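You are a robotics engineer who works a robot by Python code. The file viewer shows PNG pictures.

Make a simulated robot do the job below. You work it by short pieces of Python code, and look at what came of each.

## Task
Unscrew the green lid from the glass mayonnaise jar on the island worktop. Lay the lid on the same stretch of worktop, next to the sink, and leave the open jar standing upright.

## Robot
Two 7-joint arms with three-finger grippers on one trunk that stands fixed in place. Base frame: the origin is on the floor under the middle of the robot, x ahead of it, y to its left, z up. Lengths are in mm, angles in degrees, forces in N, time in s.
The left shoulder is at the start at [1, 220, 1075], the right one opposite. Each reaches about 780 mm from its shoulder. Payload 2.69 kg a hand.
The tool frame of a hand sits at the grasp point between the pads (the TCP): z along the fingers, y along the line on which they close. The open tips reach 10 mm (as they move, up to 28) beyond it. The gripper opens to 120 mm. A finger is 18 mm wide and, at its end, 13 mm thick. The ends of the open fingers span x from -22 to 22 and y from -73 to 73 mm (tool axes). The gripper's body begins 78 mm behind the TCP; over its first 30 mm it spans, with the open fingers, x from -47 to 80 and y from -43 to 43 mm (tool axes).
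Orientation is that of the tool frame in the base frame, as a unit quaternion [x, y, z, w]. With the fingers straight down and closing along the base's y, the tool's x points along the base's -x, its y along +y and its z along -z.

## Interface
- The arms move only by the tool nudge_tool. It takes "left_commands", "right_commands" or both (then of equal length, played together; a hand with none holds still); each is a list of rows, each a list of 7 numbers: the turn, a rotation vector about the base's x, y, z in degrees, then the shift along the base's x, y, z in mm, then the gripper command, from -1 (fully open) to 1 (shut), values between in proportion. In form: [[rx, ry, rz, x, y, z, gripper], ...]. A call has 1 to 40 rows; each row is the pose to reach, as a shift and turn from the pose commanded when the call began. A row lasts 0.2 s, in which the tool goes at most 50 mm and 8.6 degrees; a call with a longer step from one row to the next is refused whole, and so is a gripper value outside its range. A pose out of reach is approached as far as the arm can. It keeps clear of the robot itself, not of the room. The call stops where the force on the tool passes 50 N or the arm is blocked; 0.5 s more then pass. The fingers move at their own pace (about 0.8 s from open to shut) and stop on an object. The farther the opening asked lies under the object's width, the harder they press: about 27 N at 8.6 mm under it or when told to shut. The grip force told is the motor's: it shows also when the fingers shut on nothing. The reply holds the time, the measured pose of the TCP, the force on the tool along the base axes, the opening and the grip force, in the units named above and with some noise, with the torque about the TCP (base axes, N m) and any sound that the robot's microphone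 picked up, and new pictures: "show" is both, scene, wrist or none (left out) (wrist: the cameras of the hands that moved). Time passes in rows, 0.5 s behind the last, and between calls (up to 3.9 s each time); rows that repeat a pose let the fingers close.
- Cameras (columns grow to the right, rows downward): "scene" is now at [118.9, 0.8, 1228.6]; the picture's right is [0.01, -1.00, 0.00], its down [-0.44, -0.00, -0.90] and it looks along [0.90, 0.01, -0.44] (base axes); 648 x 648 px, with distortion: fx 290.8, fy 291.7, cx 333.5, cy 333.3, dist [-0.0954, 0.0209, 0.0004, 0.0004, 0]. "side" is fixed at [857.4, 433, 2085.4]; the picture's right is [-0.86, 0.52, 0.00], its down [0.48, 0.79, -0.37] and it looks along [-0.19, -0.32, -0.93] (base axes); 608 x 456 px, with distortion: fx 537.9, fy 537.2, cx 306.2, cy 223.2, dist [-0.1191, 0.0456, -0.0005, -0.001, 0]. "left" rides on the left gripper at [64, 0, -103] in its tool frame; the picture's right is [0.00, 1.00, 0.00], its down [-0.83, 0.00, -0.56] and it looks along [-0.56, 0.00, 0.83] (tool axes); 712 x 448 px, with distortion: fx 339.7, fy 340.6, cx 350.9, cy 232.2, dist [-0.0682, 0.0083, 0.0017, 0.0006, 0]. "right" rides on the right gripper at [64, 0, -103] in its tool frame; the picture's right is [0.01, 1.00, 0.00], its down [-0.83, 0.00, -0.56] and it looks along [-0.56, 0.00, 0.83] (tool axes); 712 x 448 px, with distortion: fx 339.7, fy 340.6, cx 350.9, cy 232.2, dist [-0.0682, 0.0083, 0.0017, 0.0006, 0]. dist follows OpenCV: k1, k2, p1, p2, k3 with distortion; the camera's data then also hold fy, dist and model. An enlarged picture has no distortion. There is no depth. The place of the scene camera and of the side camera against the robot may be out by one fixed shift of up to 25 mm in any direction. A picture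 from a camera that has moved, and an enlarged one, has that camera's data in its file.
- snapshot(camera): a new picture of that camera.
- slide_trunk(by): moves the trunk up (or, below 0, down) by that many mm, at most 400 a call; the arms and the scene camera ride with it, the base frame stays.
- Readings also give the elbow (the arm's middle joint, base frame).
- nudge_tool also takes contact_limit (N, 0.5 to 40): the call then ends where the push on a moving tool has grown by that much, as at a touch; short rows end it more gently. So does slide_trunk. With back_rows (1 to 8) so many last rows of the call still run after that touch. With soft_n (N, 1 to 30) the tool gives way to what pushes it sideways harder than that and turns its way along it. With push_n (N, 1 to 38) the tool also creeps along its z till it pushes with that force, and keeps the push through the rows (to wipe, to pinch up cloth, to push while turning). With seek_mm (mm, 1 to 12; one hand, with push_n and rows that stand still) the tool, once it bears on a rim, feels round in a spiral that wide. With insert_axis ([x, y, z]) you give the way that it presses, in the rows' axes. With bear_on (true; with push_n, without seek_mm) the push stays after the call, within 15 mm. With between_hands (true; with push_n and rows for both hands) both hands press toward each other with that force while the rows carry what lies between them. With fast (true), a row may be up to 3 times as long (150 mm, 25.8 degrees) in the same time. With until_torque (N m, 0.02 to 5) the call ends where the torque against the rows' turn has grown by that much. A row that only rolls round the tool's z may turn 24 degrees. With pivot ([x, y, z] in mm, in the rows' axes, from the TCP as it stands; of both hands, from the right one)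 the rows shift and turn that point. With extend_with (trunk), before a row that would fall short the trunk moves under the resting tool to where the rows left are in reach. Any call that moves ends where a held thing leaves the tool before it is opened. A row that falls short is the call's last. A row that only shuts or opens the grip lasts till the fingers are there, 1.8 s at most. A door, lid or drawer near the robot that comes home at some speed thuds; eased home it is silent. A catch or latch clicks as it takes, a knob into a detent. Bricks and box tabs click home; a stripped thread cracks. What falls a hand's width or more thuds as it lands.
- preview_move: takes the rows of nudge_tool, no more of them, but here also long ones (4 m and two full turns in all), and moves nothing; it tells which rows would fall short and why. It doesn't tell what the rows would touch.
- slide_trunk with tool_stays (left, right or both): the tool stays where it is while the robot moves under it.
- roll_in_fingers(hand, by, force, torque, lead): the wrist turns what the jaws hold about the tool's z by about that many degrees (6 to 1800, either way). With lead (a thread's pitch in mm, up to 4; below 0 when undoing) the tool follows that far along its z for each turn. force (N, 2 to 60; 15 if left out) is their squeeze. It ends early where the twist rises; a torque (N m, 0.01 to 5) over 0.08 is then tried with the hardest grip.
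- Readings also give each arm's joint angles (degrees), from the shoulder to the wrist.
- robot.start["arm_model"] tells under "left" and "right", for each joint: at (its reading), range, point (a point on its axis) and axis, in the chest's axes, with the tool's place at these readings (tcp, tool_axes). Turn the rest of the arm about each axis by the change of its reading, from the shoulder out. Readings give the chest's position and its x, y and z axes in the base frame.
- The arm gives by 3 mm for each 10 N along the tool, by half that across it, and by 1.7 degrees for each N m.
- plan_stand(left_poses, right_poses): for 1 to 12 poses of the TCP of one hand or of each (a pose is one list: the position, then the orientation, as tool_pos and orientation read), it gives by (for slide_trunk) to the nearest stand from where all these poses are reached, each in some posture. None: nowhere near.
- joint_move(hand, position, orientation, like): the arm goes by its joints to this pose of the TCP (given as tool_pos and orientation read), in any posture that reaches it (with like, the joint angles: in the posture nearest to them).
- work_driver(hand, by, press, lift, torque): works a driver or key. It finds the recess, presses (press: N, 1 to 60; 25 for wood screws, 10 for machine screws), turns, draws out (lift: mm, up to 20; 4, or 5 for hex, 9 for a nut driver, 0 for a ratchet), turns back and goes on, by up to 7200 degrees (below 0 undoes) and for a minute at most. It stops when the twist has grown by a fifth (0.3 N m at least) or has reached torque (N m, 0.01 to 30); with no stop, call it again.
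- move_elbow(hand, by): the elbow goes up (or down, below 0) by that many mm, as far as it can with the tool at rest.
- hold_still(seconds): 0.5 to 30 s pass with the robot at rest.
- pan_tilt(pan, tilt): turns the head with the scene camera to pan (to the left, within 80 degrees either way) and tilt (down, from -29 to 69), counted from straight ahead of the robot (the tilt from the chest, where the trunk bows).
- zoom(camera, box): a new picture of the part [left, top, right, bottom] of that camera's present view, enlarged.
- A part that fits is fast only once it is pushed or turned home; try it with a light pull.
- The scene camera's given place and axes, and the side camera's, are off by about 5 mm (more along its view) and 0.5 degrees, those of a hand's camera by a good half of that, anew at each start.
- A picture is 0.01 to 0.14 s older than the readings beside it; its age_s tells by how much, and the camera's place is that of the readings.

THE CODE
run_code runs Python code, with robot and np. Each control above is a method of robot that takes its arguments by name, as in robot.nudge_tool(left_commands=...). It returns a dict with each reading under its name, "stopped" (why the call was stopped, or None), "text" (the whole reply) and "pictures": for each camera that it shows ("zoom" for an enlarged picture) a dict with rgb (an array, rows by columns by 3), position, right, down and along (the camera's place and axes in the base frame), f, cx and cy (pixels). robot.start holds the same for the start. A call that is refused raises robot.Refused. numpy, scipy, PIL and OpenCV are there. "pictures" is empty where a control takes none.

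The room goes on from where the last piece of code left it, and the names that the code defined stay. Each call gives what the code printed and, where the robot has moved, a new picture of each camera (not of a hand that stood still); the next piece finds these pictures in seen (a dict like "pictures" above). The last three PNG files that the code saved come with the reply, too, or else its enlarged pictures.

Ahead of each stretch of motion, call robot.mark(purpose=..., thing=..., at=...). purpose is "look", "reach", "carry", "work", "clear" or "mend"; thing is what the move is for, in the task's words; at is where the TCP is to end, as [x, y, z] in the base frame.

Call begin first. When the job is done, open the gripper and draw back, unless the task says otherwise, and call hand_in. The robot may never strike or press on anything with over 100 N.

Request:
begin()

```text
The code runs in /workdir/runs/start0.
time_s: 0.0
left_tool_pos: [266.2, 218.7, 1220.6]
left_orientation: [0.0, 1.0, 0.0, 0.002]
left_wrist_force: [1.0, 0.5, -0.3]
left_moment: [0.02, -0.02, -0.04]
left_grip_width: 119.9
left_gripper_force: 0.0
left_joint angles: [169.1, 37.0, 61.9, 85.3, -36.7, -114.8, 46.1]
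left_elbow: [88.6, 373.4, 1309.1]
right_tool_pos: [279.5, -32.2, 1220.2]
right_orientation: [-0.001, 1.0, 0.0, 0.001]
right_wrist_force: [0.3, -0.7, -0.5]
right_moment: [-0.02, 0.03, 0.03]
right_grip_width: 119.9
right_gripper_force: 0.2
right_joint angles: [158.7, 9.1, 74.6, 68.1, -31.7, -109.3, 60.9]
right_elbow: [143.4, -238.6, 1328.2]
trunk travel left (down, up): [-438.0, 0.0]
chest position: [-18.6, -0.6, 1078.6]
chest axes: [[0.9924, 0.0004, -0.1234], [-0.0004, 1.0, 0.0], [0.1234, 0.0001, 0.9924]]
head pan, tilt: [0.4, 26.0]
at 0 s; pictures: scene, right, left, side
```

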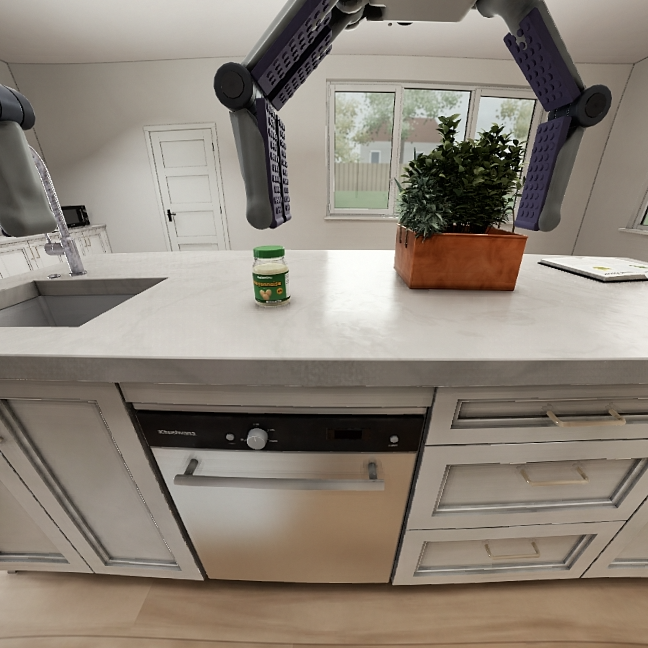

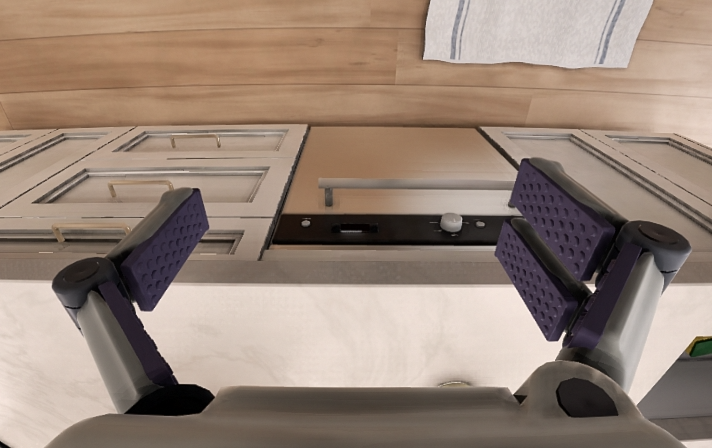

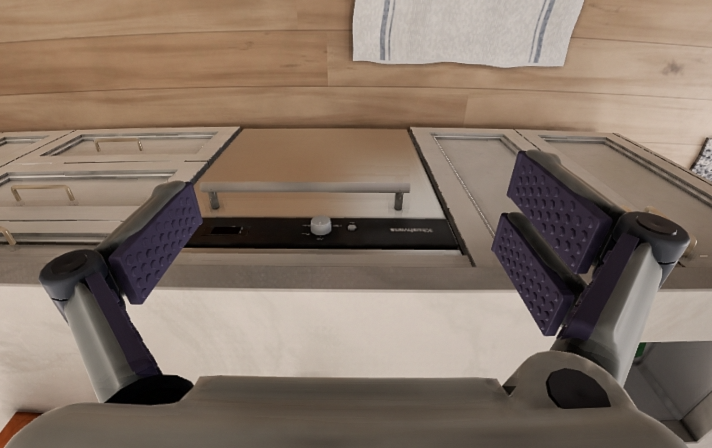

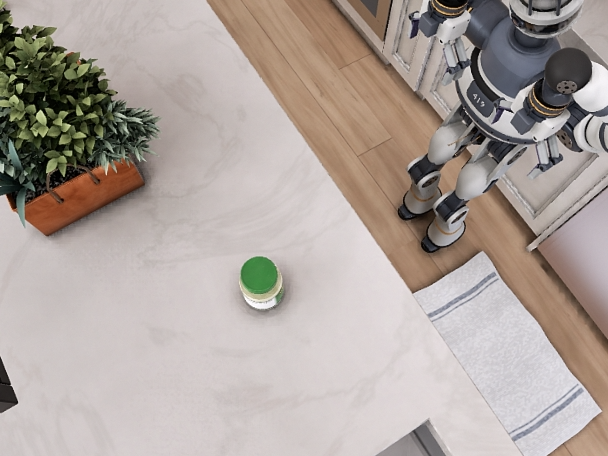

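```python
import json
print({k:(v if k not in('pictures','text') else None) for k,v in robot.start.items()})
for c,p in robot.start['pictures'].items():
    print(c,{k:v for k,v in p.items() if k!='rgb'})
z1=robot.zoom(camera='scene',box=[222,226,322,326])
z2=robot.zoom(camera='side',box=[212,232,312,332])
for z in (z1,z2):
    print({k:v for k,v in z['pictures']['zoom'].items() if k!='rgb'}, z['pictures']['zoom']['rgb'].shape)
```

```text
{'stopped': None, 'text': None, 'time_s': 0.0, 'left_tool_pos': [266.2, 218.7, 1220.6], 'left_orientation': [0.0, 1.0, 0.0, 0.002], 'left_wrist_force': [1.0, 0.5, -0.3], 'left_moment': [0.02, -0.02, -0.04], 'left_grip_width': 119.9, 'left_gripper_force': 0.0, 'left_joint angles': [169.1, 37.0, 61.9, 85.3, -36.7, -114.8, 46.1], 'left_elbow': [88.6, 373.4, 1309.1], 'right_tool_pos': [279.5, -32.2, 1220.2], 'right_orientation': [-0.001, 1.0, 0.0, 0.001], 'right_wrist_force': [0.3, -0.7, -0.5], 'right_moment': [-0.02, 0.03, 0.03], 'right_grip_width': 119.9, 'right_gripper_force': 0.2, 'right_joint angles': [158.7, 9.1, 74.6, 68.1, -31.7, -109.3, 60.9], 'right_elbow': [143.4, -238.6, 1328.2], 'trunk travel left (down, up)': [-438.0, 0.0], 'chest position': [-18.6, -0.6, 1078.6], 'chest axes': [[0.9924, 0.0004, -0.1234], [-0.0004, 1.0, 0.0], [0.1234, 0.0001, 0.9924]], 'head pan, tilt': [0.4, 26.0], 'pictures': None, 'arm_model': {'left': {'at': [169.08, 36.98, 61.95, 85.27, -36.7, -114.8, 46.11], 'range': [[-66.0, 170.0], [-23.0, 147.0], [-147.0, 147.0], [2.0, 144.0], [-164.0, 164.0], [-115.0, 115.0], [-172.0, 172.0]], 'point': [[20.0, 154.2, 0.0], [20.0, 220.2, 0.0], [33.2, 272.8, 68.5], [80.0, 375.4, 240.7], [132.3, 337.9, 304.4], [237.0, 218.5, 394.9], [243.8, 218.4, 340.3]], 'axis': [[0.0, -1.0, 0.0], [-0.9819, 0.0, 0.1895], [-0.1514, -0.6015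, -0.7844], [0.8129, 0.3757, -0.445], [-0.573, 0.653, -0.4953], [-0.7142, -0.6942, -0.0891], [-0.1246, 0.0008, 0.9922]], 'slides': [False, False, False, False, False, False, False], 'tcp': [264.4, 218.3, 176.2], 'tool_axes': [[-0.9922, -0.0013, -0.1246], [-0.0012, 1.0, -0.0009], [0.1246, -0.0008, -0.9922]]}, 'right': {'at': [158.67, 9.11, 74.62, 68.07, -31.71, -109.35, 60.86], 'range': [[-66.0, 170.0], [-23.0, 147.0], [-147.0, 147.0], [2.0, 144.0], [-164.0, 164.0], [-115.0, 115.0], [-172.0, 172.0]], 'point': [[20.0, -154.2, 0.0], [20.0, -220.2, 0.0], [51.4, -234.1, 80.3], [133.2, -239.4, 269.1], [175.1, -182.7, 326.0], [250.9, -32.1, 396.5], [257.7, -32.1, 341.9]], 'axis': [[0.0, -1.0, 0.0], [0.9315, 0.0, -0.3638], [0.3592, -0.1584, 0.9197], [-0.8828, 0.2619, 0.3899], [0.4149, 0.824, 0.3859], [0.8668, -0.4869, 0.1078], [0.1237, 0.0004, -0.9923]], 'slides': [False, False, False, False, False, False, False], 'tcp': [278.2, -32.0, 177.8], 'tool_axes': [[-0.9923, -0.0001, -0.1237], [-0.0002, 1.0, 0.0004], [0.1237, 0.0004, -0.9923]]}}}
scene {'position': array([1.1890e+02, 8.0000e-01, 1.2286e+03]), 'right': array([ 0.0068, -1.    ,  0.    ]), 'down': array([-0.4383, -0.003 , -0.8988]), 'along': array([ 0.8988,  0.0061, -0.4383]), 'f': 290.8, 'cx': 333.5, 'cy': 333.3, 'fy': 291.7, 'dist': array([-0.0954,  0.0209,  0.0004,  0.0004,  0.    ]), 'model': 'radial', 'age_s': 0.021}
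right {'position': array([ 215.1,  -32.2, 1323.9]), 'right': array([-4.8e-03,  1.0e+00,  5.0e-04]), 'down': array([0.8295, 0.0037, 0.5585]), 'along': array([ 0.5585,  0.0031, -0.8295]), 'f': 339.7, 'cx': 350.9, 'cy': 232.2, 'fy': 340.6, 'dist': array([-0.0682,  0.0083,  0.0017,  0.0006,  0.    ]), 'model': 'radial', 'age_s': 0.015}
left {'position': array([ 202.1,  218.6, 1324.5]), 'right': array([ 0.0021,  1.    , -0.0012]), 'down': array([ 0.8304, -0.0011,  0.5572]), 'along': array([ 0.5572, -0.0022, -0.8304]), 'f': 339.7, 'cx': 350.9, 'cy': 232.2, 'fy': 340.6, 'dist': array([-0.0682,  0.0083,  0.0017,  0.0006,  0.    ]), 'model': 'radial', 'age_s': 0.026}
side {'position': array([ 857.4,  433. , 2085.4]), 'right': array([-0.8552,  0.5183,  0.    ]), 'down': array([ 0.4814,  0.7944, -0.3705]), 'along': array([-0.192 , -0.3169, -0.9288]), 'f': 537.9, 'cx': 306.2, 'cy': 223.2, 'fy': 537.2, 'dist': array([-0.1191,  0.0456, -0.0005, -0.001 ,  0.    ]), 'model': 'radial', 'age_s': 0.02}
{'position': array([1.1890e+02, 8.0000e-01, 1.2286e+03]), 'right': array([ 0.0068, -1.    ,  0.    ]), 'down': array([-0.4383, -0.003 , -0.8988]), 'along': array([ 0.8988,  0.0061, -0.4383]), 'f': 1825.7, 'cx': 719.9, 'cy': 692.1, 'age_s': 0.021} (648, 648, 3)
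{'position': array([ 857.4,  433. , 2085.4]), 'right': array([-0.8552,  0.5183,  0.    ]), 'down': array([ 0.4814,  0.7944, -0.3705]), 'along': array([-0.192 , -0.3169, -0.9288]), 'f': 2419.0, 'cx': 504.1, 'cy': -39.9, 'age_s': 0.02} (454, 608, 3)
at 0 s; pictures: 002_zoom.png, 003_zoom.png
```

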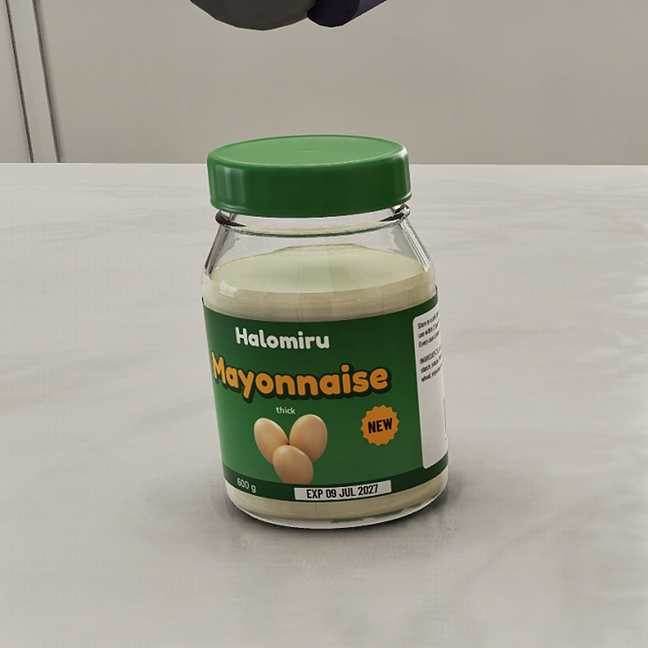

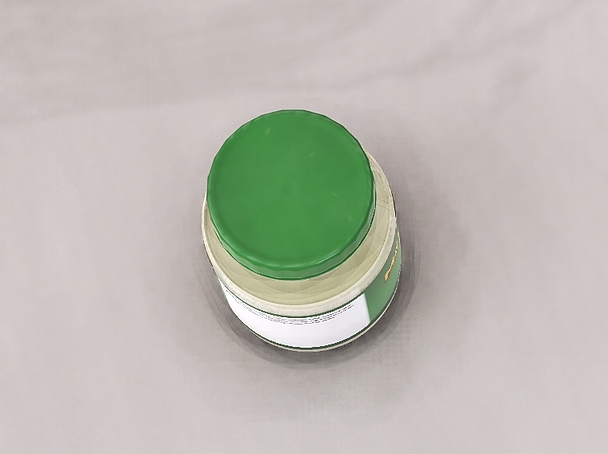

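```python
import cv2
from scipy.spatial.transform import Rotation as R
def ray(p,u,v):
    if 'dist' in p and p['dist'] is not None:
        K=np.array([[p['f'],0,p['cx']],[0,p.get('fy',p['f']),p['cy']],[0,0,1.]])
        xy=cv2.undistortPointsIter(np.array([[[u,v]]],float),K,np.array(p['dist']),None,None,(3,100,1e-9))[0,0]
    else: xy=[(u-p['cx'])/p['f'],(v-p['cy'])/p['f']]
    d=np.array(p['right'])*xy[0]+np.array(p['down'])*xy[1]+np.array(p['along'])
    return np.array(p['position'],float),d/np.linalg.norm(d)
def tri(*rs):
    A=np.zeros((3,3));b=np.zeros(3)
    for o,d in rs:
        M=np.eye(3)-np.outer(d,d);A+=M;b+=M@o
    x=np.linalg.solve(A,b)
    return x,[round(float(np.linalg.norm(np.cross(x-o,d))),1) for o,d in rs]
def onz(p,u,v,z):
    o,d=ray(p,u,v);return o+d*(z-o[2])/d[2]
def proj(p,X):
    X=np.atleast_2d(X)-np.array(p['position'])
    c=np.stack([X@p['right'],X@p['down'],X@p['along']],1)
    K=np.array([[p['f'],0,p['cx']],[0,p.get('fy',p['f']),p['cy']],[0,0,1.]])
    d=np.array(p['dist']) if 'dist' in p else np.zeros(5)
    return cv2.projectPoints(c.astype(float),np.zeros(3),np.zeros(3),K,d)[0][:,0]
Z1=z1['pictures']['zoom'];Z2=z2['pictures']['zoom']
top,e=tri(ray(Z1,308,150),ray(Z2,291,188));print(top,e)
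print('lid dia',np.linalg.norm(onz(Z2,208,190,top[2])-onz(Z2,374,186,top[2])), 202/Z1['f']*((top-Z1['position'])@Z1['along']))
S=robot.start['pictures']
# sink corner near-right
print('sink corner',tri(ray(S['scene'],79,327),ray(S['side'],429,419)))
for z in (850,860,870,880,890,900,910):
    print(z,onz(Z1,340,529,z), onz(S['scene'],330,358,z), onz(S['side'],330,178,z), onz(S['right'],350,284,z), onz(S['left'],350,290,z))
```

```text
[ 785.00636146  148.01178486 1118.55708378] [3.6, 3.6]
lid dia 68.81211149143236 71.67710595880772
sink corner (array([636.82762084, 538.74309402, 989.66903903]), [3.5, 3.5])
850 [1109.31686524  227.58931366  850.        ] [752.96193187  13.96737139 850.        ] [485.18857181 -63.6505207  850.        ] [650.98230604 -31.5653485  850.        ] [652.43633094 215.33838244 850.        ]
860 [1083.15688465  221.59910463  860.        ] [736.21439009  13.61958028 860.        ] [488.2014537  -59.63036107 860.        ] [641.78453634 -31.5787406  860.        ] [642.94557581 215.40712043 860.        ]
870 [1056.99690405  215.60889561  870.        ] [719.46684831  13.27178917 870.        ] [491.21433558 -55.61020144 870.        ] [632.58676664 -31.59213269 870.        ] [633.45482068 215.47585842 870.        ]
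880 [1030.83692346  209.61868658  880.        ] [702.71930653  12.92399806 880.        ] [494.22721747 -51.59004181 880.        ] [623.38899694 -31.60552479 880.        ] [623.96406555 215.54459641 880.        ]
890 [1004.67694287  203.62847756  890.        ] [685.97176474  12.57620695 890.        ] [497.24009936 -47.56988218 890.        ] [614.19122724 -31.61891689 890.        ] [614.47331042 215.6133344  890.        ]
900 [978.51696228 197.63826853 900.        ] [669.22422296  12.22841585 900.        ] [500.25298124 -43.54972255 900.        ] [604.99345755 -31.63230899 900.        ] [604.98255529 215.68207238 900.        ]
910 [952.35698168 191.64805951 910.        ] [652.47668118  11.88062474 910.        ] [503.26586313 -39.52956292 910.        ] [595.79568785 -31.64570108 910.        ] [595.49180016 215.75081037 910.        ]
at 0 s; pictures: none, as the robot has not moved
```

```python
def quat(zdir,ydir):
    z=np.array(zdir,float);z/=np.linalg.norm(z)
    y=np.array(ydir,float);y-=z*(y@z);y/=np.linalg.norm(y)
    x=np.cross(y,z)
    return R.from_matrix(np.stack([x,y,z],1)).as_quat()
def side_q(yaw,pitch=0,flip=False):
    a=np.radians(yaw);p=np.radians(pitch)
    z=[np.cos(a)*np.cos(p),np.sin(a)*np.cos(p),-np.sin(p)]
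    y=np.array([-np.sin(a),np.cos(a),0])
    return quat(z,-y if flip else y)
print(R.from_quat(side_q(0)).as_matrix())
def ps(hand,pos,q):
    try:
        r=robot.plan_stand(**{hand+'_poses':[list(map(float,pos))+list(map(float,q))]})
        return r['text']
    except Exception as ex: return 'ERR '+str(ex)
for fl in (False,True):
  for yaw,pit in ((-5,0),(-5,15),(-30,0),(-30,20)):
    print('L',fl,yaw,pit,ps('left',[785,148,1050],side_q(yaw,pit,fl)))
print('R',ps('right',[785,148,1050],side_q(25,0)))
for x in (785,700,650,600,560,500):
    print('top',x,ps('left',[x,148,1108],[0,1,0,0]),'|',ps('right',[x,0,1108],[0,1,0,0]))
```

```text
[[ 0.  0.  1.]
 [ 0.  1.  0.]
 [-1.  0.  0.]]
L False -5 0 by: -100.0
L False -5 15 by: None
L False -30 0 by: None
L False -30 20 by: None
L True -5 0 by: -100.0
L True -5 15 by: None
L True -30 0 by: None
L True -30 20 by: None
R by: None
top 785 by: None | by: None
top 700 by: None | by: None
top 650 by: None | by: None
top 600 by: None | by: None
top 560 by: None | by: None
top 500 by: None | by: None
at 0 s; pictures: scene, side
```

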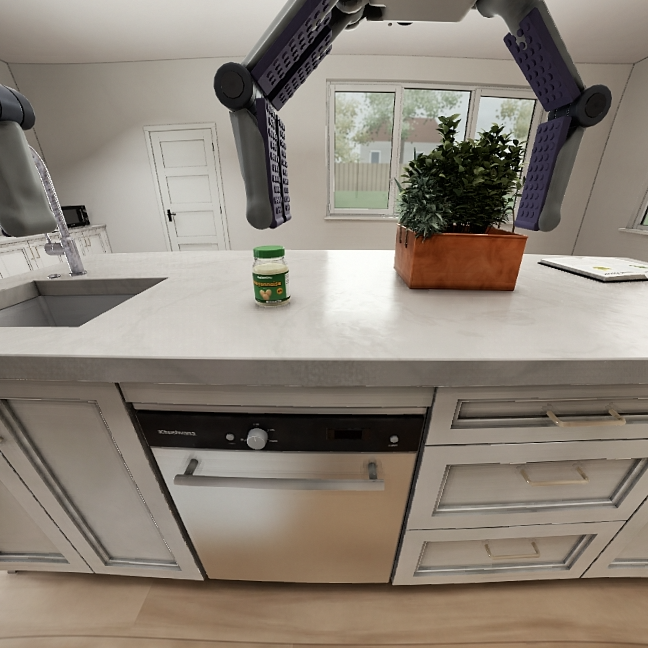

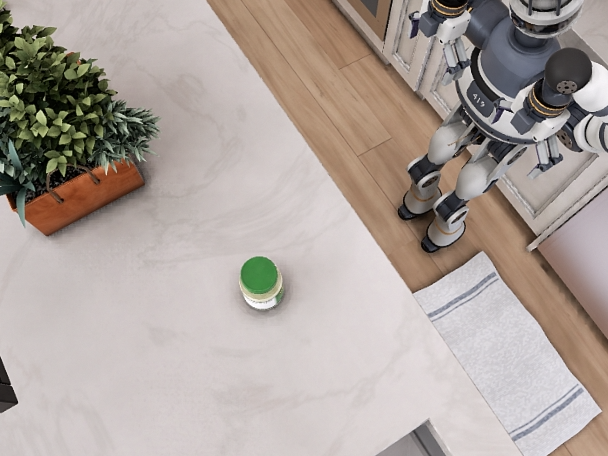

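```python
for x in (740,760,770,780,790,800,820,850):
    print(x,[ps('left',[x,148,z],side_q(-5,0)) for z in (1030,1050,1070)],[ps('left',[x,148,1050],side_q(-5,p)) for p in (5,10)])
for z in (1108,1050,1005,950,900):
    print('top z',z,[(x,ps('right',[x,0,z],[0,1,0,0])[4:],ps('right',[x,-200,z],[0,1,0,0])[4:],ps('left',[x,250,z],[0,1,0,0])[4:]) for x in (400,450,500,550,580)])
```

```text
740 ['by: -100.0', 'by: -100.0', 'by: -100.0'] ['by: -100.0', 'by: -100.0']
760 ['by: -100.0', 'by: -100.0', 'by: -100.0'] ['by: -100.0', 'by: -100.0']
770 ['by: -100.0', 'by: -100.0', 'by: -100.0'] ['by: -100.0', 'by: -100.0']
780 ['by: -100.0', 'by: -100.0', 'by: -100.0'] ['by: -100.0', 'by: -100.0']
790 ['by: -100.0', 'by: -100.0', 'by: -100.0'] ['by: -100.0', 'by: None']
800 ['by: -100.0', 'by: None', 'by: None'] ['by: None', 'by: None']
820 ['by: None', 'by: None', 'by: None'] ['by: None', 'by: None']
850 ['by: None', 'by: None', 'by: None'] ['by: None', 'by: None']
top z 1108 [(400, '0.0', '0.0', '0.0'), (450, 'None', '0.0', '0.0'), (500, 'None', 'None', 'None'), (550, 'None', 'None', 'None'), (580, 'None', 'None', 'None')]
top z 1050 [(400, '0.0', '0.0', '0.0'), (450, 'None', '0.0', '0.0'), (500, 'None', 'None', 'None'), (550, 'None', 'None', 'None'), (580, 'None', 'None', 'None')]
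top z 1005 [(400, '0.0', '0.0', '0.0'), (450, '0.0', '0.0', '0.0'), (500, 'None', '0.0', '0.0'), (550, 'None', 'None', 'None'), (580, 'None', 'None', 'None')]
top z 950 [(400, '-100.0', '0.0', '0.0'), (450, '-100.0', '-100.0', '-100.0'), (500, 'None', '-100.0', '-100.0'), (550, 'None', 'None', 'None'), (580, 'None', 'None', 'None')]
top z 900 [(400, '-100.0', '0.0', '0.0'), (450, '-100.0', '0.0', '0.0'), (500, '-100.0', '-100.0', '-100.0'), (550, 'None', '-100.0', '-100.0'), (580, 'None', 'None', 'None')]
at 0 s; pictures: scene, side
```

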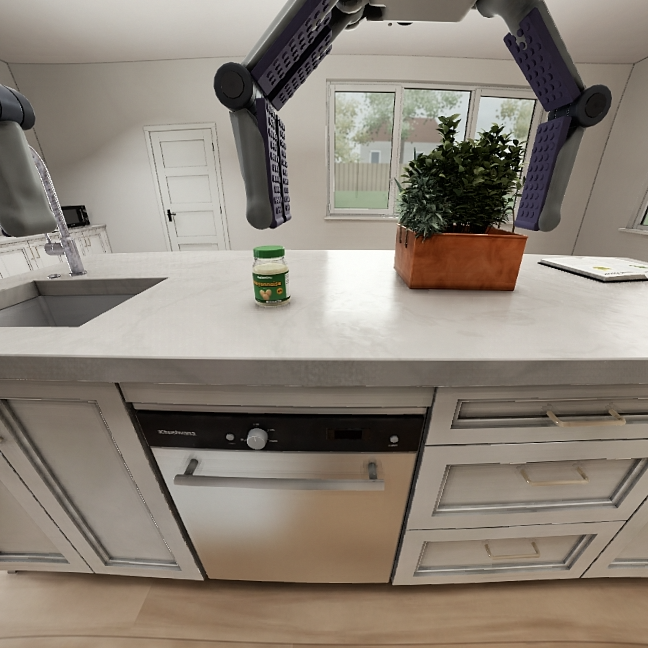

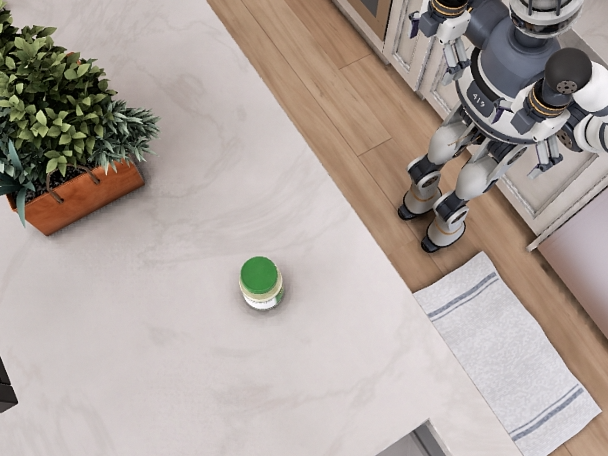

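```python
from scipy.optimize import least_squares
AM=robot.start['arm_model']
def chest(r): return np.array(r['chest position']),np.array(r['chest axes']).T
def fk(hand,q,ch):
    m=AM[hand];Rm=np.eye(3);t=np.zeros(3);pts=[]
    for i in range(7):
        p=np.array(m['point'][i]);a=np.array(m['axis'][i]);a=a/np.linalg.norm(a)
        pts.append(Rm@p+t)
        Ri=R.from_rotvec(a*np.radians(q[i]-m['at'][i])).as_matrix()
        t=Rm@(p-Ri@p)+t;Rm=Rm@Ri
    tcp=Rm@np.array(m['tcp'])+t;T=Rm@np.array(m['tool_axes']).T
    c,C=ch
    return C@tcp+c,C@T,[C@p+c for p in pts]
ch0=chest(robot.start)
for h in('left','right'):
    p,T,pts=fk(h,AM[h]['at'],ch0);print(p,np.round(T,2),np.round(pts))
    print([round(np.linalg.norm(a-b)) for a,b in((pts[1],pts[3]),(pts[3],pts[5]),(pts[5],p))])
# reach boundary
def maxx(hand,y,z,q,lo=300,hi=900):
    best=None
    for _ in range(8):
        m=(lo+hi)/2;t=ps(hand,[m,y,z],q)
        if 'None' in t: hi=m
        else: lo=m;best=t
    return round(lo),best
for z in (1200,1150,1100,1050,1000,950,900,850,800,750,700):
    print(z,maxx('left',220,z,side_q(0),600,900))
```

```text
[ 265.44632  217.82338 1220.83392] [[-1. -0.  0.]
 [-0.  1. -0.]
 [-0. -0. -1.]] [[1.000e+00 1.540e+02 1.076e+03]
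 [1.000e+00 2.200e+02 1.076e+03]
 [2.300e+01 2.720e+02 1.142e+03]
 [9.000e+01 3.750e+02 1.308e+03]
 [1.500e+02 3.370e+02 1.364e+03]
 [2.650e+02 2.180e+02 1.441e+03]
 [2.650e+02 2.180e+02 1.386e+03]]
[293, 270, 220]
[ 279.439    -32.47094 1220.71884] [[-1. -0.  0.]
 [-0.  1.  0.]
 [-0.  0. -1.]] [[ 1.000e+00 -1.550e+02  1.076e+03]
 [ 1.000e+00 -2.210e+02  1.076e+03]
 [ 4.200e+01 -2.350e+02  1.152e+03]
 [ 1.470e+02 -2.400e+02  1.329e+03]
 [ 1.950e+02 -1.830e+02  1.381e+03]
 [ 2.790e+02 -3.300e+01  1.441e+03]
 [ 2.790e+02 -3.300e+01  1.386e+03]]
[293, 270, 220]
1200 (755, 'by: -100.0')
1150 (776, 'by: -100.0')
1100 (791, 'by: -100.0')
1050 (802, 'by: -100.0')
1000 (809, 'by: -200.0')
950 (818, 'by: -200.0')
900 (831, 'by: -300.0')
850 (844, 'by: -400.0')
800 (860, 'by: -400.0')
750 (871, 'by: -400.0')
700 (877, 'by: -400.0')
at 0 s; pictures: scene, side
```

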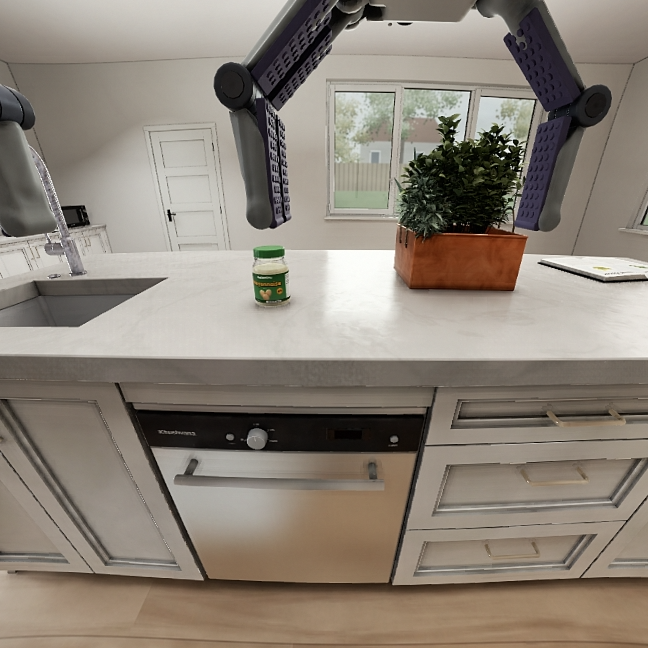

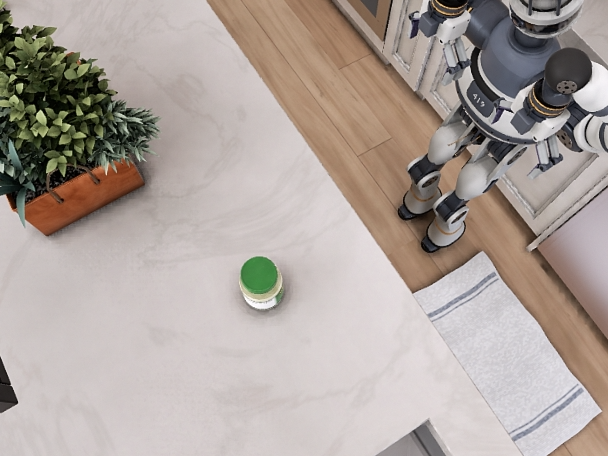

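```python
from PIL import Image
def zm(cam,u,v,h=25):
    return robot.zoom(camera=cam,box=[int(u-h),int(v-h),int(u+h),int(v+h)])['pictures']['zoom']
ZS={'scene':zm('scene',79,327,50),'side':zm('side',429,405,50),'left':zm('left',650,342,50),'right':zm('right',661,340,50)}
for k,p in ZS.items(): print(k,p['rgb'].shape)
W=Image.new('RGB',(1400,1300))
for i,(k,p) in enumerate(ZS.items()): W.paste(Image.fromarray(p['rgb']),((i%2)*700,(i//2)*700))
W.save('m.png')
```

```text
scene (648, 648, 3)
side (454, 608, 3)
left (449, 712, 3)
right (449, 712, 3)
at 0 s; pictures: m.png
```

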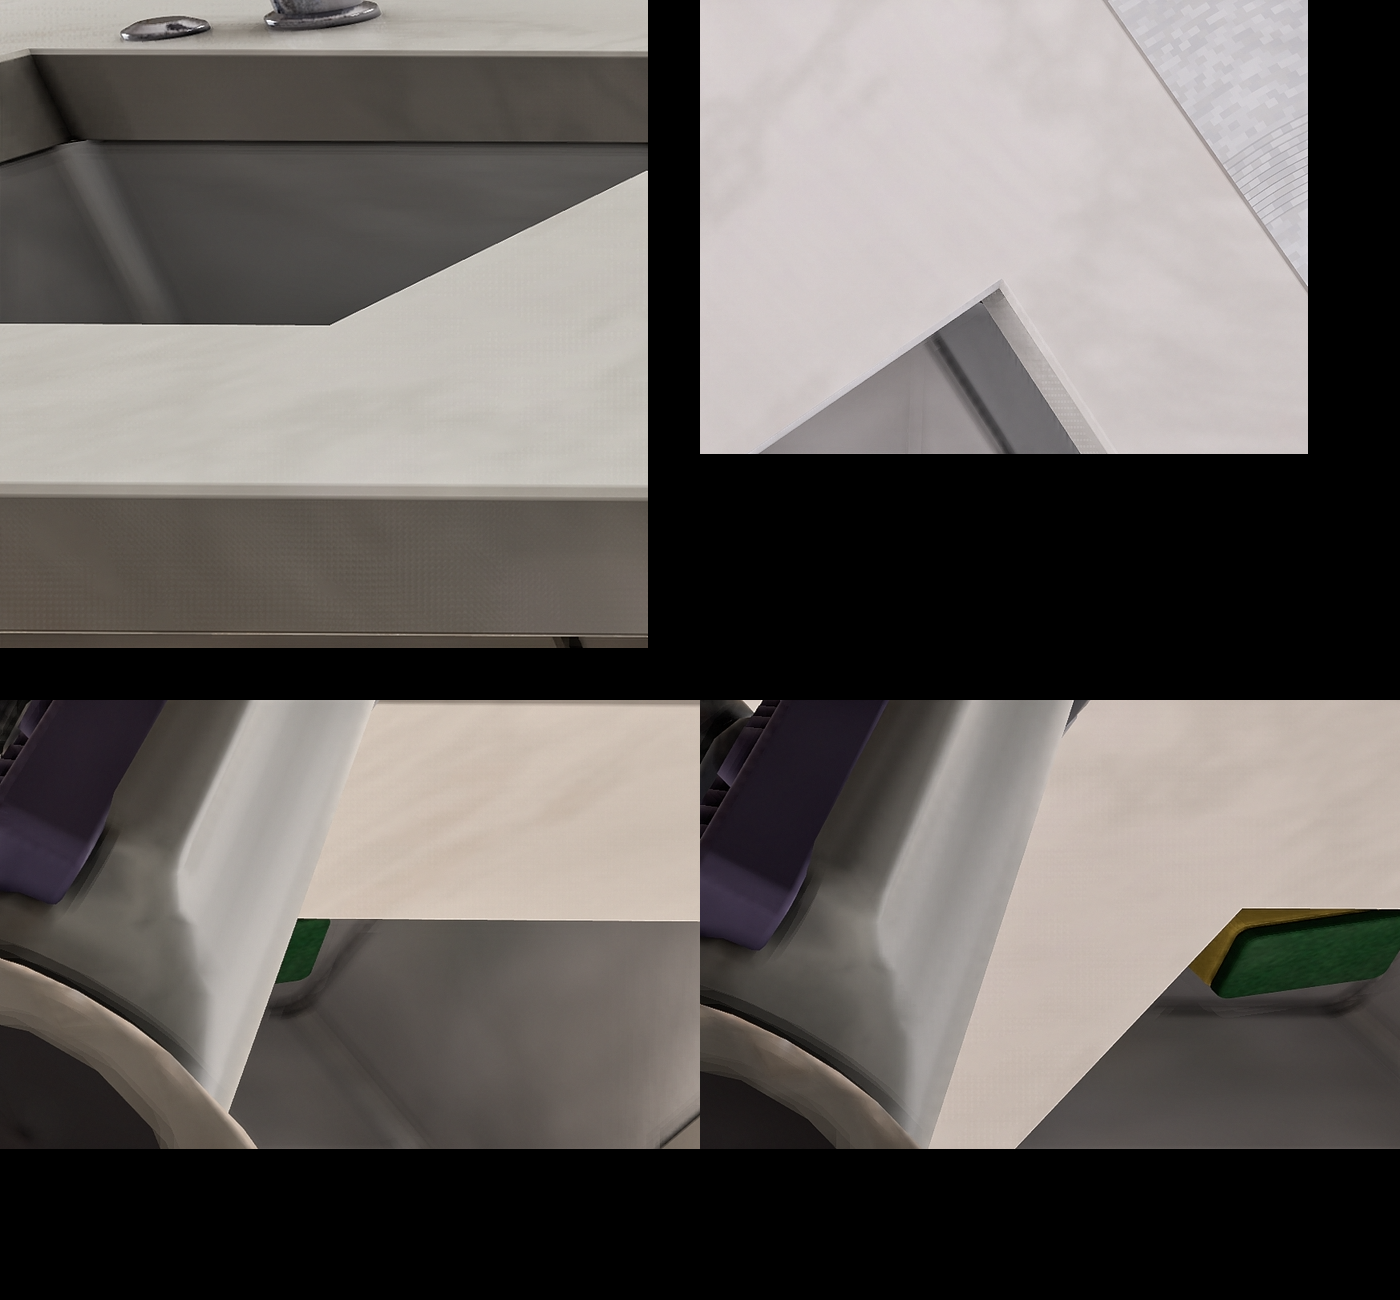

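```python
c,e=tri(ray(ZS['scene'],331,325),ray(ZS['side'],301,283));print('corner fixed cams',c,e)
o,d=ray(ZS['right'],541,209);print('right ray miss',(o+d*((c-o)@d))-c,d)
ZK={'scene':zm('scene',245,438,30),'left':zm('left',336,226,30),'right':zm('right',466,223,30)}
W=Image.new('RGB',(1430,1120))
for i,(k,p) in enumerate(ZK.items()): W.paste(Image.fromarray(p['rgb']),((i%2)*715,(i//2)*660))
W.save('m.png')
```

```text
corner fixed cams [636.12631499 538.12155548 990.20191995] [4.1, 4.1]
right ray miss [ 4.99220335 -3.48017315  0.46233009] [ 0.54374892  0.72348825 -0.4253256 ]
at 0 s; pictures: m.png
```

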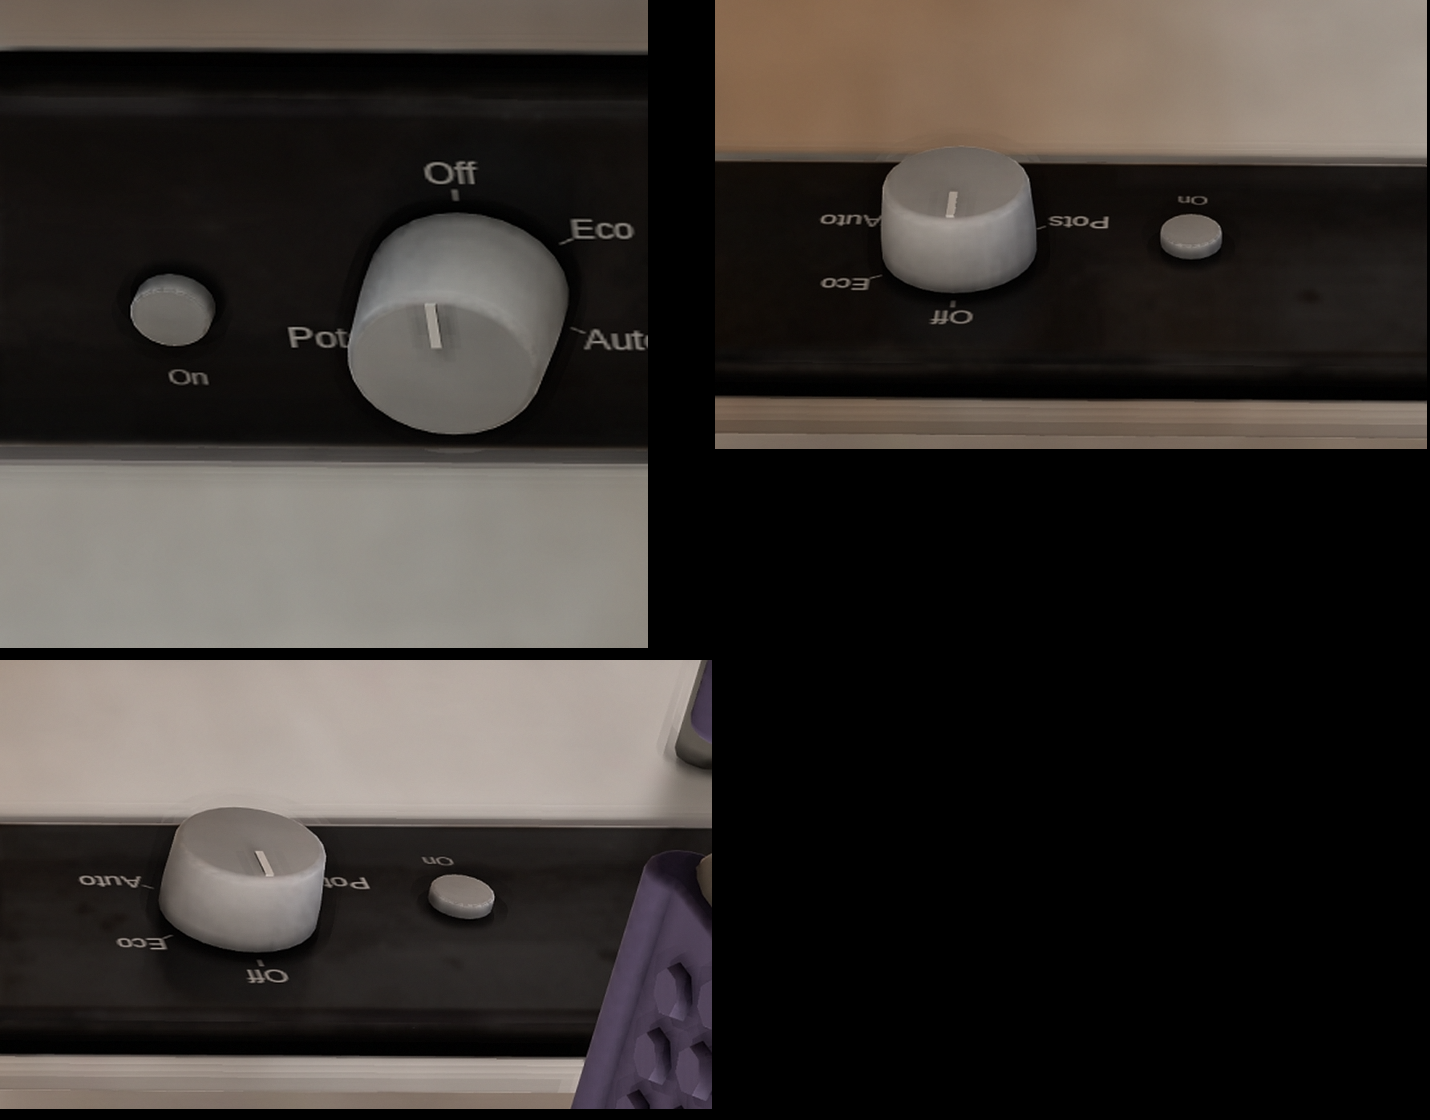

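```python
for s,l,r in (((455,195),(953-715,303),(260,963-660)),((188,377),(1192-715,200),(438,861-660)),((435,347),(952-715,192),(260,852-660))):
    x,e=tri(ray(ZK['left'],*l),ray(ZK['right'],*r));o,d=ray(ZK['scene'],*s)
    print(x,e,'shift needed on scene',x-(o+d*((x-o)@d)), tri(ray(ZK['left'],*l),ray(ZK['right'],*r),(o,d)))
# jar profile from silhouette in Z1 (left,right pixel pairs)
ax=np.array([785,148.])
def prof(u,v):
    o,d=ray(Z1,u,v);dh=d[:2]/np.linalg.norm(d[:2]);s=(ax-o[:2])@dh
    P=o+d*s/np.linalg.norm(d[:2]);return np.round([np.cross(dh,P[:2]-ax),P[2]],1)
for uv in ((207,160),(408,150),(211,203),(411,193),(219,222),(409,214),(203,280),(434,268),(202,300),(437,288),(224,488),(448,475),(232,502)):
    print(uv,prof(*uv))
```

```text
[563.55415598 160.00604889 804.56433622] [2.5, 2.5] shift needed on scene [ 3.33604197 -0.80121549  3.14632983] (array([565.11153481, 160.95451349, 800.10455305]), [1.9, 3.7, 2.6])
[563.83081387 219.57711408 755.93873431] [2.3, 2.3] shift needed on scene [ 4.59683033 -1.7451364   3.44315059] (array([565.18506527, 221.34357005, 750.73513023]), [1.9, 3.9, 3.6])
[540.46373231 159.82880749 789.43091129] [2.5, 2.5] shift needed on scene [ 4.24380878 -0.74438211  3.73017923] (array([542.22451836, 160.93721472, 783.73455562]), [2.0, 4.0, 3.2])
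(207, 160) [  38.5 1115.8]
(408, 150) [ -31.5 1116.6]
(211, 203) [  38.9 1100.9]
(411, 193) [ -31.4 1101.5]
(219, 222) [  36.9 1094.2]
(409, 214) [ -30.2 1094. ]
(203, 280) [  44.9 1074.1]
(434, 268) [ -37.8 1074.3]
(202, 300) [  46.1 1067. ]
(437, 288) [ -38.4 1066.8]
(224, 488) [ 46.6 995.4]
(448, 475) [-37.7 994.1]
(232, 502) [ 44.3 989.5]
at 0 s; pictures: none, as the robot has not moved
```

```python
def ik(hand,pos,q,ch,seed,elb=None,w=0.02):
    Rt=R.from_quat(q);rg=np.array(AM[hand]['range'])
    def f(x):
        p,T,pts=fk(hand,x,ch)
        r=[p-pos,np.degrees((R.from_matrix(T)*Rt.inv()).as_rotvec())*3,(x-np.array(seed))*w]
        if elb is not None: r.append([(pts[3][2]-elb)*0.2])
        return np.concatenate(r)
    s=least_squares(f,np.clip(seed,rg[:,0]+.01,rg[:,1]-.01),bounds=(rg[:,0],rg[:,1]))
    p,T,pts=fk(hand,s.x,ch)
    return np.round(s.x,1),round(float(np.linalg.norm(p-pos)),1),round(float(np.degrees((R.from_matrix(T)*Rt.inv()).magnitude())),1),np.round(pts[3])
qg=side_q(-6,7,True)
rng=np.random.default_rng(0)
rg=np.array(AM['left']['range'])
sol=set()
for i in range(25):
    s=ik('left',np.array([660,160,1110.]),qg,ch0,rng.uniform(rg[:,0],rg[:,1]),elb=1080,w=0.001)
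    if s[1]<1 and s[2]<1: sol.add((tuple(np.round(s[0]/3)*3),tuple(np.round(s[3]/5)*5)))
for s in sol: print(np.array(s[0]),np.array(s[1]))
def rows_to(p0,q0,p1,q1,g0,g1=None,n=None,via=None,step=40,astep=7.5,rv=None):
    p0=np.array(p0,float);p1=np.array(p1,float)
    if rv is None: rv=np.degrees((R.from_quat(q1)*R.from_quat(q0).inv()).as_rotvec())
    if g1 is None: g1=g0
    if n is None: n=max(2,int(np.ceil(max(np.linalg.norm(p1-p0)/step,np.linalg.norm(rv)/astep))))
    return [list(rv*t)+list((p1-p0)*t)+[g0+(g1-g0)*t] for t in np.arange(1,n+1)/n]
st=robot.start
rv=np.degrees((R.from_quat(qg)*R.from_quat(st['left_orientation']).inv()).as_rotvec());print(rv,np.linalg.norm(rv))
for v in (rv,rv-rv/np.linalg.norm(rv)*360):
    print(robot.preview_move(left_commands=rows_to(st['left_tool_pos'],None,[660,160,1110],None,-1,rv=v))['text'])
```

```text
[  96.   36.  102.   87. -159.  -48. -114.] [ 255.  370. 1080.]
[ 96.  36. 102.  87.  21.  48.  66.] [ 255.  370. 1080.]
[ -66.  144. -105.   87. -159.  -42.  -93.] [ 245.  370. 1145.]
[-116.49198065    6.10508601  131.14079242] 175.51513059462874
every row is in reach
every row is in reach
at 0 s; pictures: scene, side
```

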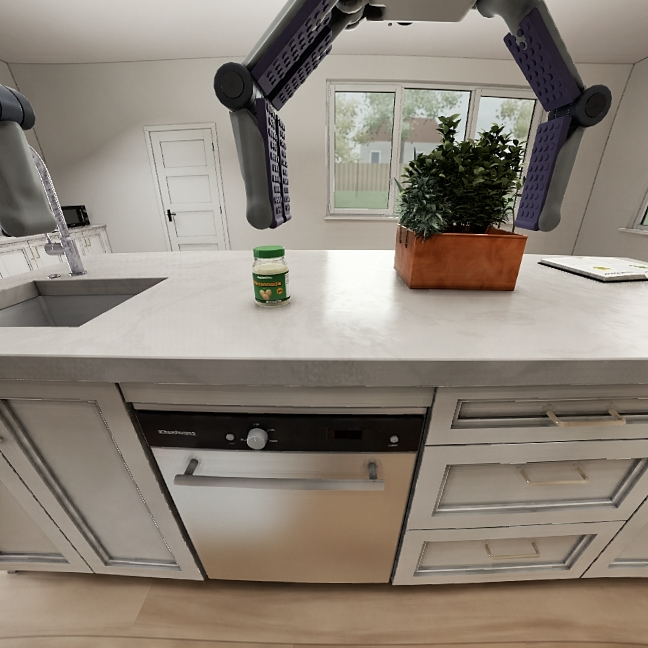

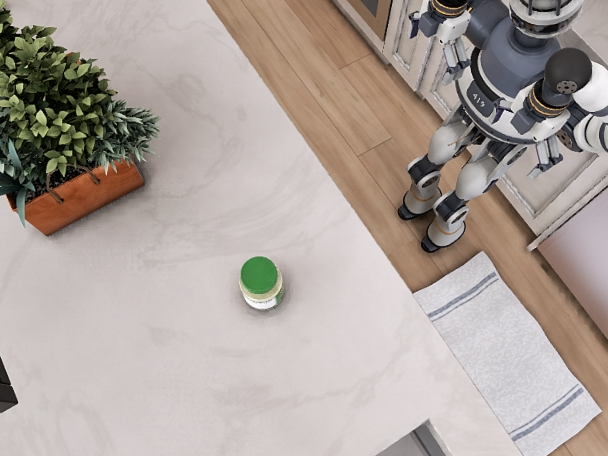

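```python
np.set_printoptions(suppress=True,linewidth=160,precision=2)
q0=np.array(AM['left']['at'])
q1=ik('left',np.array([650,162,1110.]),qg,ch0,[96,36,102,87,21,48,66],elb=1090)[0];print(q1)
for t in np.linspace(0,1,11):
    p,T,pts=fk('left',q0+(q1-q0)*t,ch0);print(np.round(p),T[:,2],T[:,0])
for v in (rv,rv-rv/np.linalg.norm(rv)*360):
    q=q0.copy();print()
    for i,r in enumerate(rows_to(st['left_tool_pos'],None,[650,162,1110],None,-1,rv=v)):
        s=ik('left',np.array(st['left_tool_pos'])+r[3:6],(R.from_rotvec(np.radians(r[:3]))*R.from_quat(st['left_orientation'])).as_quat(),ch0,q);q=s[0]
        if i%3==2: print(*s)
```

```text
[99.3 37.9 98.5 89.8 20.1 49.  70.4]
[ 265.  218. 1221.] [ 0. -0. -1.] [-1. -0. -0.]
[ 300.  147. 1206.] [ 0.03 -0.29 -0.96] [-1.    0.02 -0.04]
[ 328.   80. 1208.] [ 0.03 -0.56 -0.83] [-1.   -0.02 -0.03]
[ 355.   26. 1225.] [ 0.05 -0.78 -0.62] [-1.   -0.09  0.03]
[ 388.  -10. 1252.] [ 0.11 -0.92 -0.37] [-0.97 -0.18  0.15]
[ 432.  -24. 1277.] [ 0.22 -0.97 -0.11] [-0.91 -0.25  0.33]
[ 484.  -15. 1290.] [ 0.39 -0.91  0.09] [-0.8  -0.29  0.53]
[ 542.   14. 1283.] [ 0.6  -0.78  0.21] [-0.63 -0.29  0.73]
[ 595.   57. 1249.] [ 0.79 -0.57  0.21] [-0.4  -0.23  0.89]
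[ 634.  109. 1190.] [ 0.94 -0.34  0.09] [-0.14 -0.14  0.98]
[ 650.  162. 1110.] [ 0.99 -0.1  -0.12] [ 0.12 -0.01  0.99]

[ 164.6   40.3   58.3   80.7  -33.7 -104.5   56.3] 0.0 0.0 [ 106.  390. 1290.]
[160.9  44.7  55.4  80.3 -30.7 -91.1  67.3] 0.0 0.0 [ 114.  408. 1270.]
[158.1  49.5  52.6  83.8 -28.9 -74.1  78.7] 0.0 0.0 [ 116.  426. 1248.]
[155.8  53.2  49.1  89.9 -28.3 -53.5  91.1] 0.0 0.0 [ 117.  440. 1230.]
[154.2  53.   43.4  96.3 -28.2 -29.5 104.9] 0.0 0.0 [ 122.  441. 1225.]
[153.2  45.5  34.6 100.3 -22.2  -3.  118.1] 0.0 0.0 [ 141.  416. 1242.]
[148.3  33.3  30.6  99.1  -6.7  20.  127. ] 0.0 0.0 [ 178.  368. 1257.]
[140.6  20.4  31.7  89.8  13.5  34.8 133.5] 0.0 0.0 [ 220.  307. 1250.]

[ 164.1   27.2   60.9   81.8  -48.  -115.    26. ] 0.0 0.0 [ 119.  331. 1320.]
[ 159.6   20.2   61.1   81.8  -61.  -112.6    9.2] 0.0 0.0 [ 143.  297. 1320.]
[ 156.5   15.8   59.8   85.3  -74.  -106.8   -5. ] 0.0 0.0 [ 160.  275. 1316.]
[154.1  13.6  57.   91.1 -87.5 -98.5 -16.4] 0.0 0.0 [ 171.  265. 1310.]
[ 152.    13.5   52.5   97.3 -102.4  -88.3  -25.9] 0.0 0.0 [ 181.  266. 1302.]
[ 149.7   15.    46.3  101.7 -119.4  -76.1  -34.2] 0.0 0.0 [ 191.  275. 1292.]
[ 146.7   17.7   39.5  101.5 -138.3  -61.2  -41.9] 0.0 0.0 [ 201.  291. 1277.]
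[ 141.8   21.    34.8   94.2 -158.4  -42.6  -48.6] 0.0 0.0 [ 215.  309. 1255.]
at 0 s; pictures: none, as the robot has not moved
```

```python
cur={'r':robot.start}
def show(r):
    cur['r']=r
    print(r['text'])
def ease(n):
    t=np.arange(1,n+1)/n
    # trapezoid-like easing
    a=0.2;v=1/(1-a)
    return np.where(t<a,v*t*t/(2*a),np.where(t>1-a,1-v*(1-t)**2/(2*a),v*(t-a/2)))
def line(p0,q0,p1,q1,g,n,rv=None):
    if rv is None: rv=np.degrees((R.from_quat(q1)*R.from_quat(q0).inv()).as_rotvec())
    d=np.array(p1,float)-np.array(p0,float)
    return [[float(x) for x in list(rv*t)+list(d*t)+[g]] for t in ease(n)]
PL=np.array([650,162,1108.])
rows=line(st['left_tool_pos'],st['left_orientation'],PL,qg,-1,27)
print(robot.preview_move(left_commands=rows)['text'])
robot.mark(purpose='reach',thing='mayonnaise jar',at=list(PL))
show(robot.nudge_tool(left_commands=rows))
```

```text
every row is in reach
time_s: 6.0
left_tool_pos: [649.4, 160.5, 1108.1]
left_orientation: [0.746, -0.04, 0.663, 0.036]
left_wrist_force: [0.6, -0.7, -0.3]
left_moment: [0.02, 0.02, 0.04]
left_grip_width: 119.9
left_gripper_force: 0.0
left_joint angles: [141.8, 17.3, 27.5, 89.9, 11.0, 34.4, 140.4]
left_elbow: [219.6, 297.5, 1257.4]
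right_tool_pos: [279.5, -32.3, 1220.1]
right_orientation: [-0.001, 1.0, 0.0, 0.001]
right_wrist_force: [-0.4, 0.7, 0.5]
right_moment: [0.04, 0.02, 0.02]
right_grip_width: 119.9
right_gripper_force: 0.0
right_joint angles: [158.5, 9.1, 74.5, 68.1, -31.7, -109.3, 60.8]
right_elbow: [145.8, -236.5, 1331.2]
left joints allow a turn about the tool's z of: [120.0, -140.0]
trunk travel left (down, up): [-438.0, 0.0]
chest position: [-18.9, -0.7, 1078.9]
chest axes: [[0.9927, 0.0, -0.1209], [0.0, 1.0, 0.0001], [0.1209, -0.0001, 0.9927]]
head pan, tilt: [0.4, 26.0]
at 6 s; pictures: scene, left, side
```

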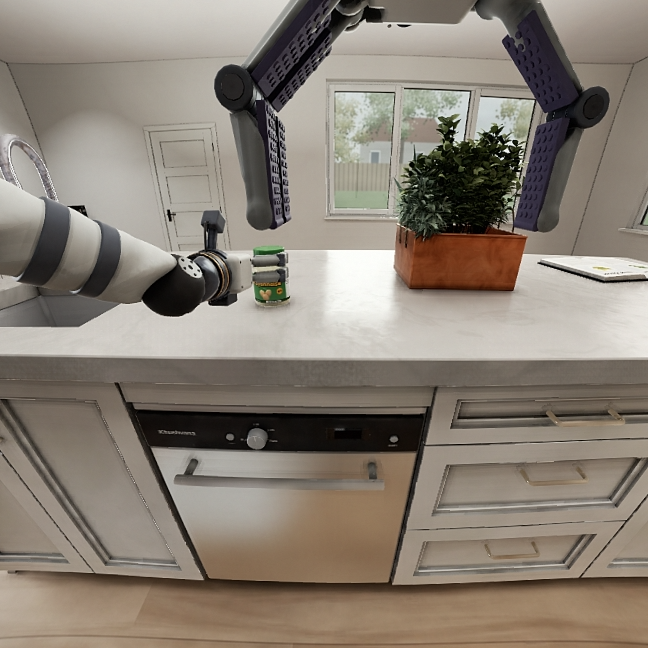

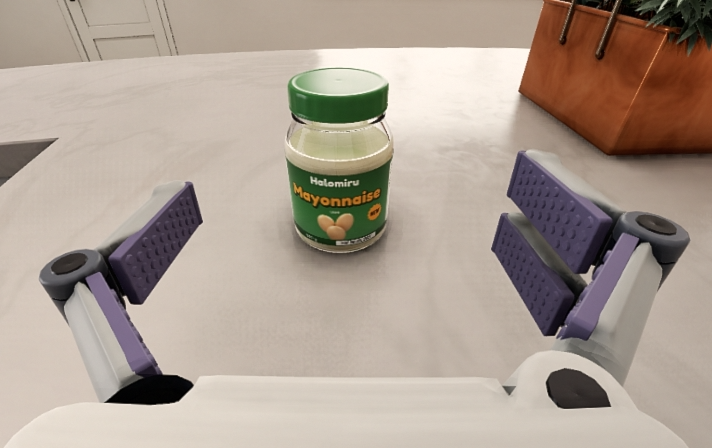

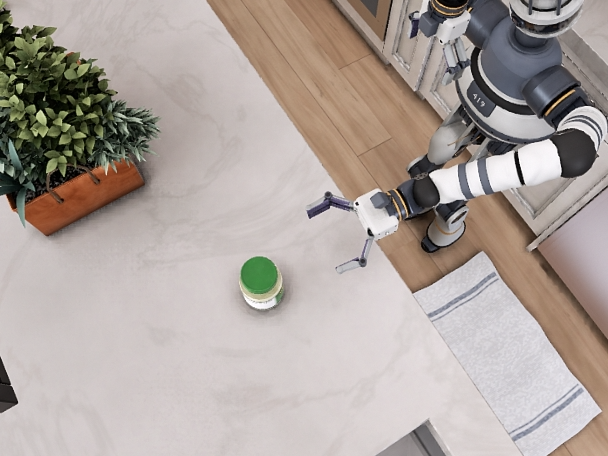

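```python
ZL=robot.zoom(camera='left',box=[240,55,440,265])['pictures']['zoom']
ZH=robot.zoom(camera='scene',box=[135,185,305,355])['pictures']['zoom']
ZD=robot.zoom(camera='side',box=[295,160,455,280])['pictures']['zoom']
```

```text
at 6 s; pictures: 244_zoom.png, 245_zoom.png, 246_zoom.png
```

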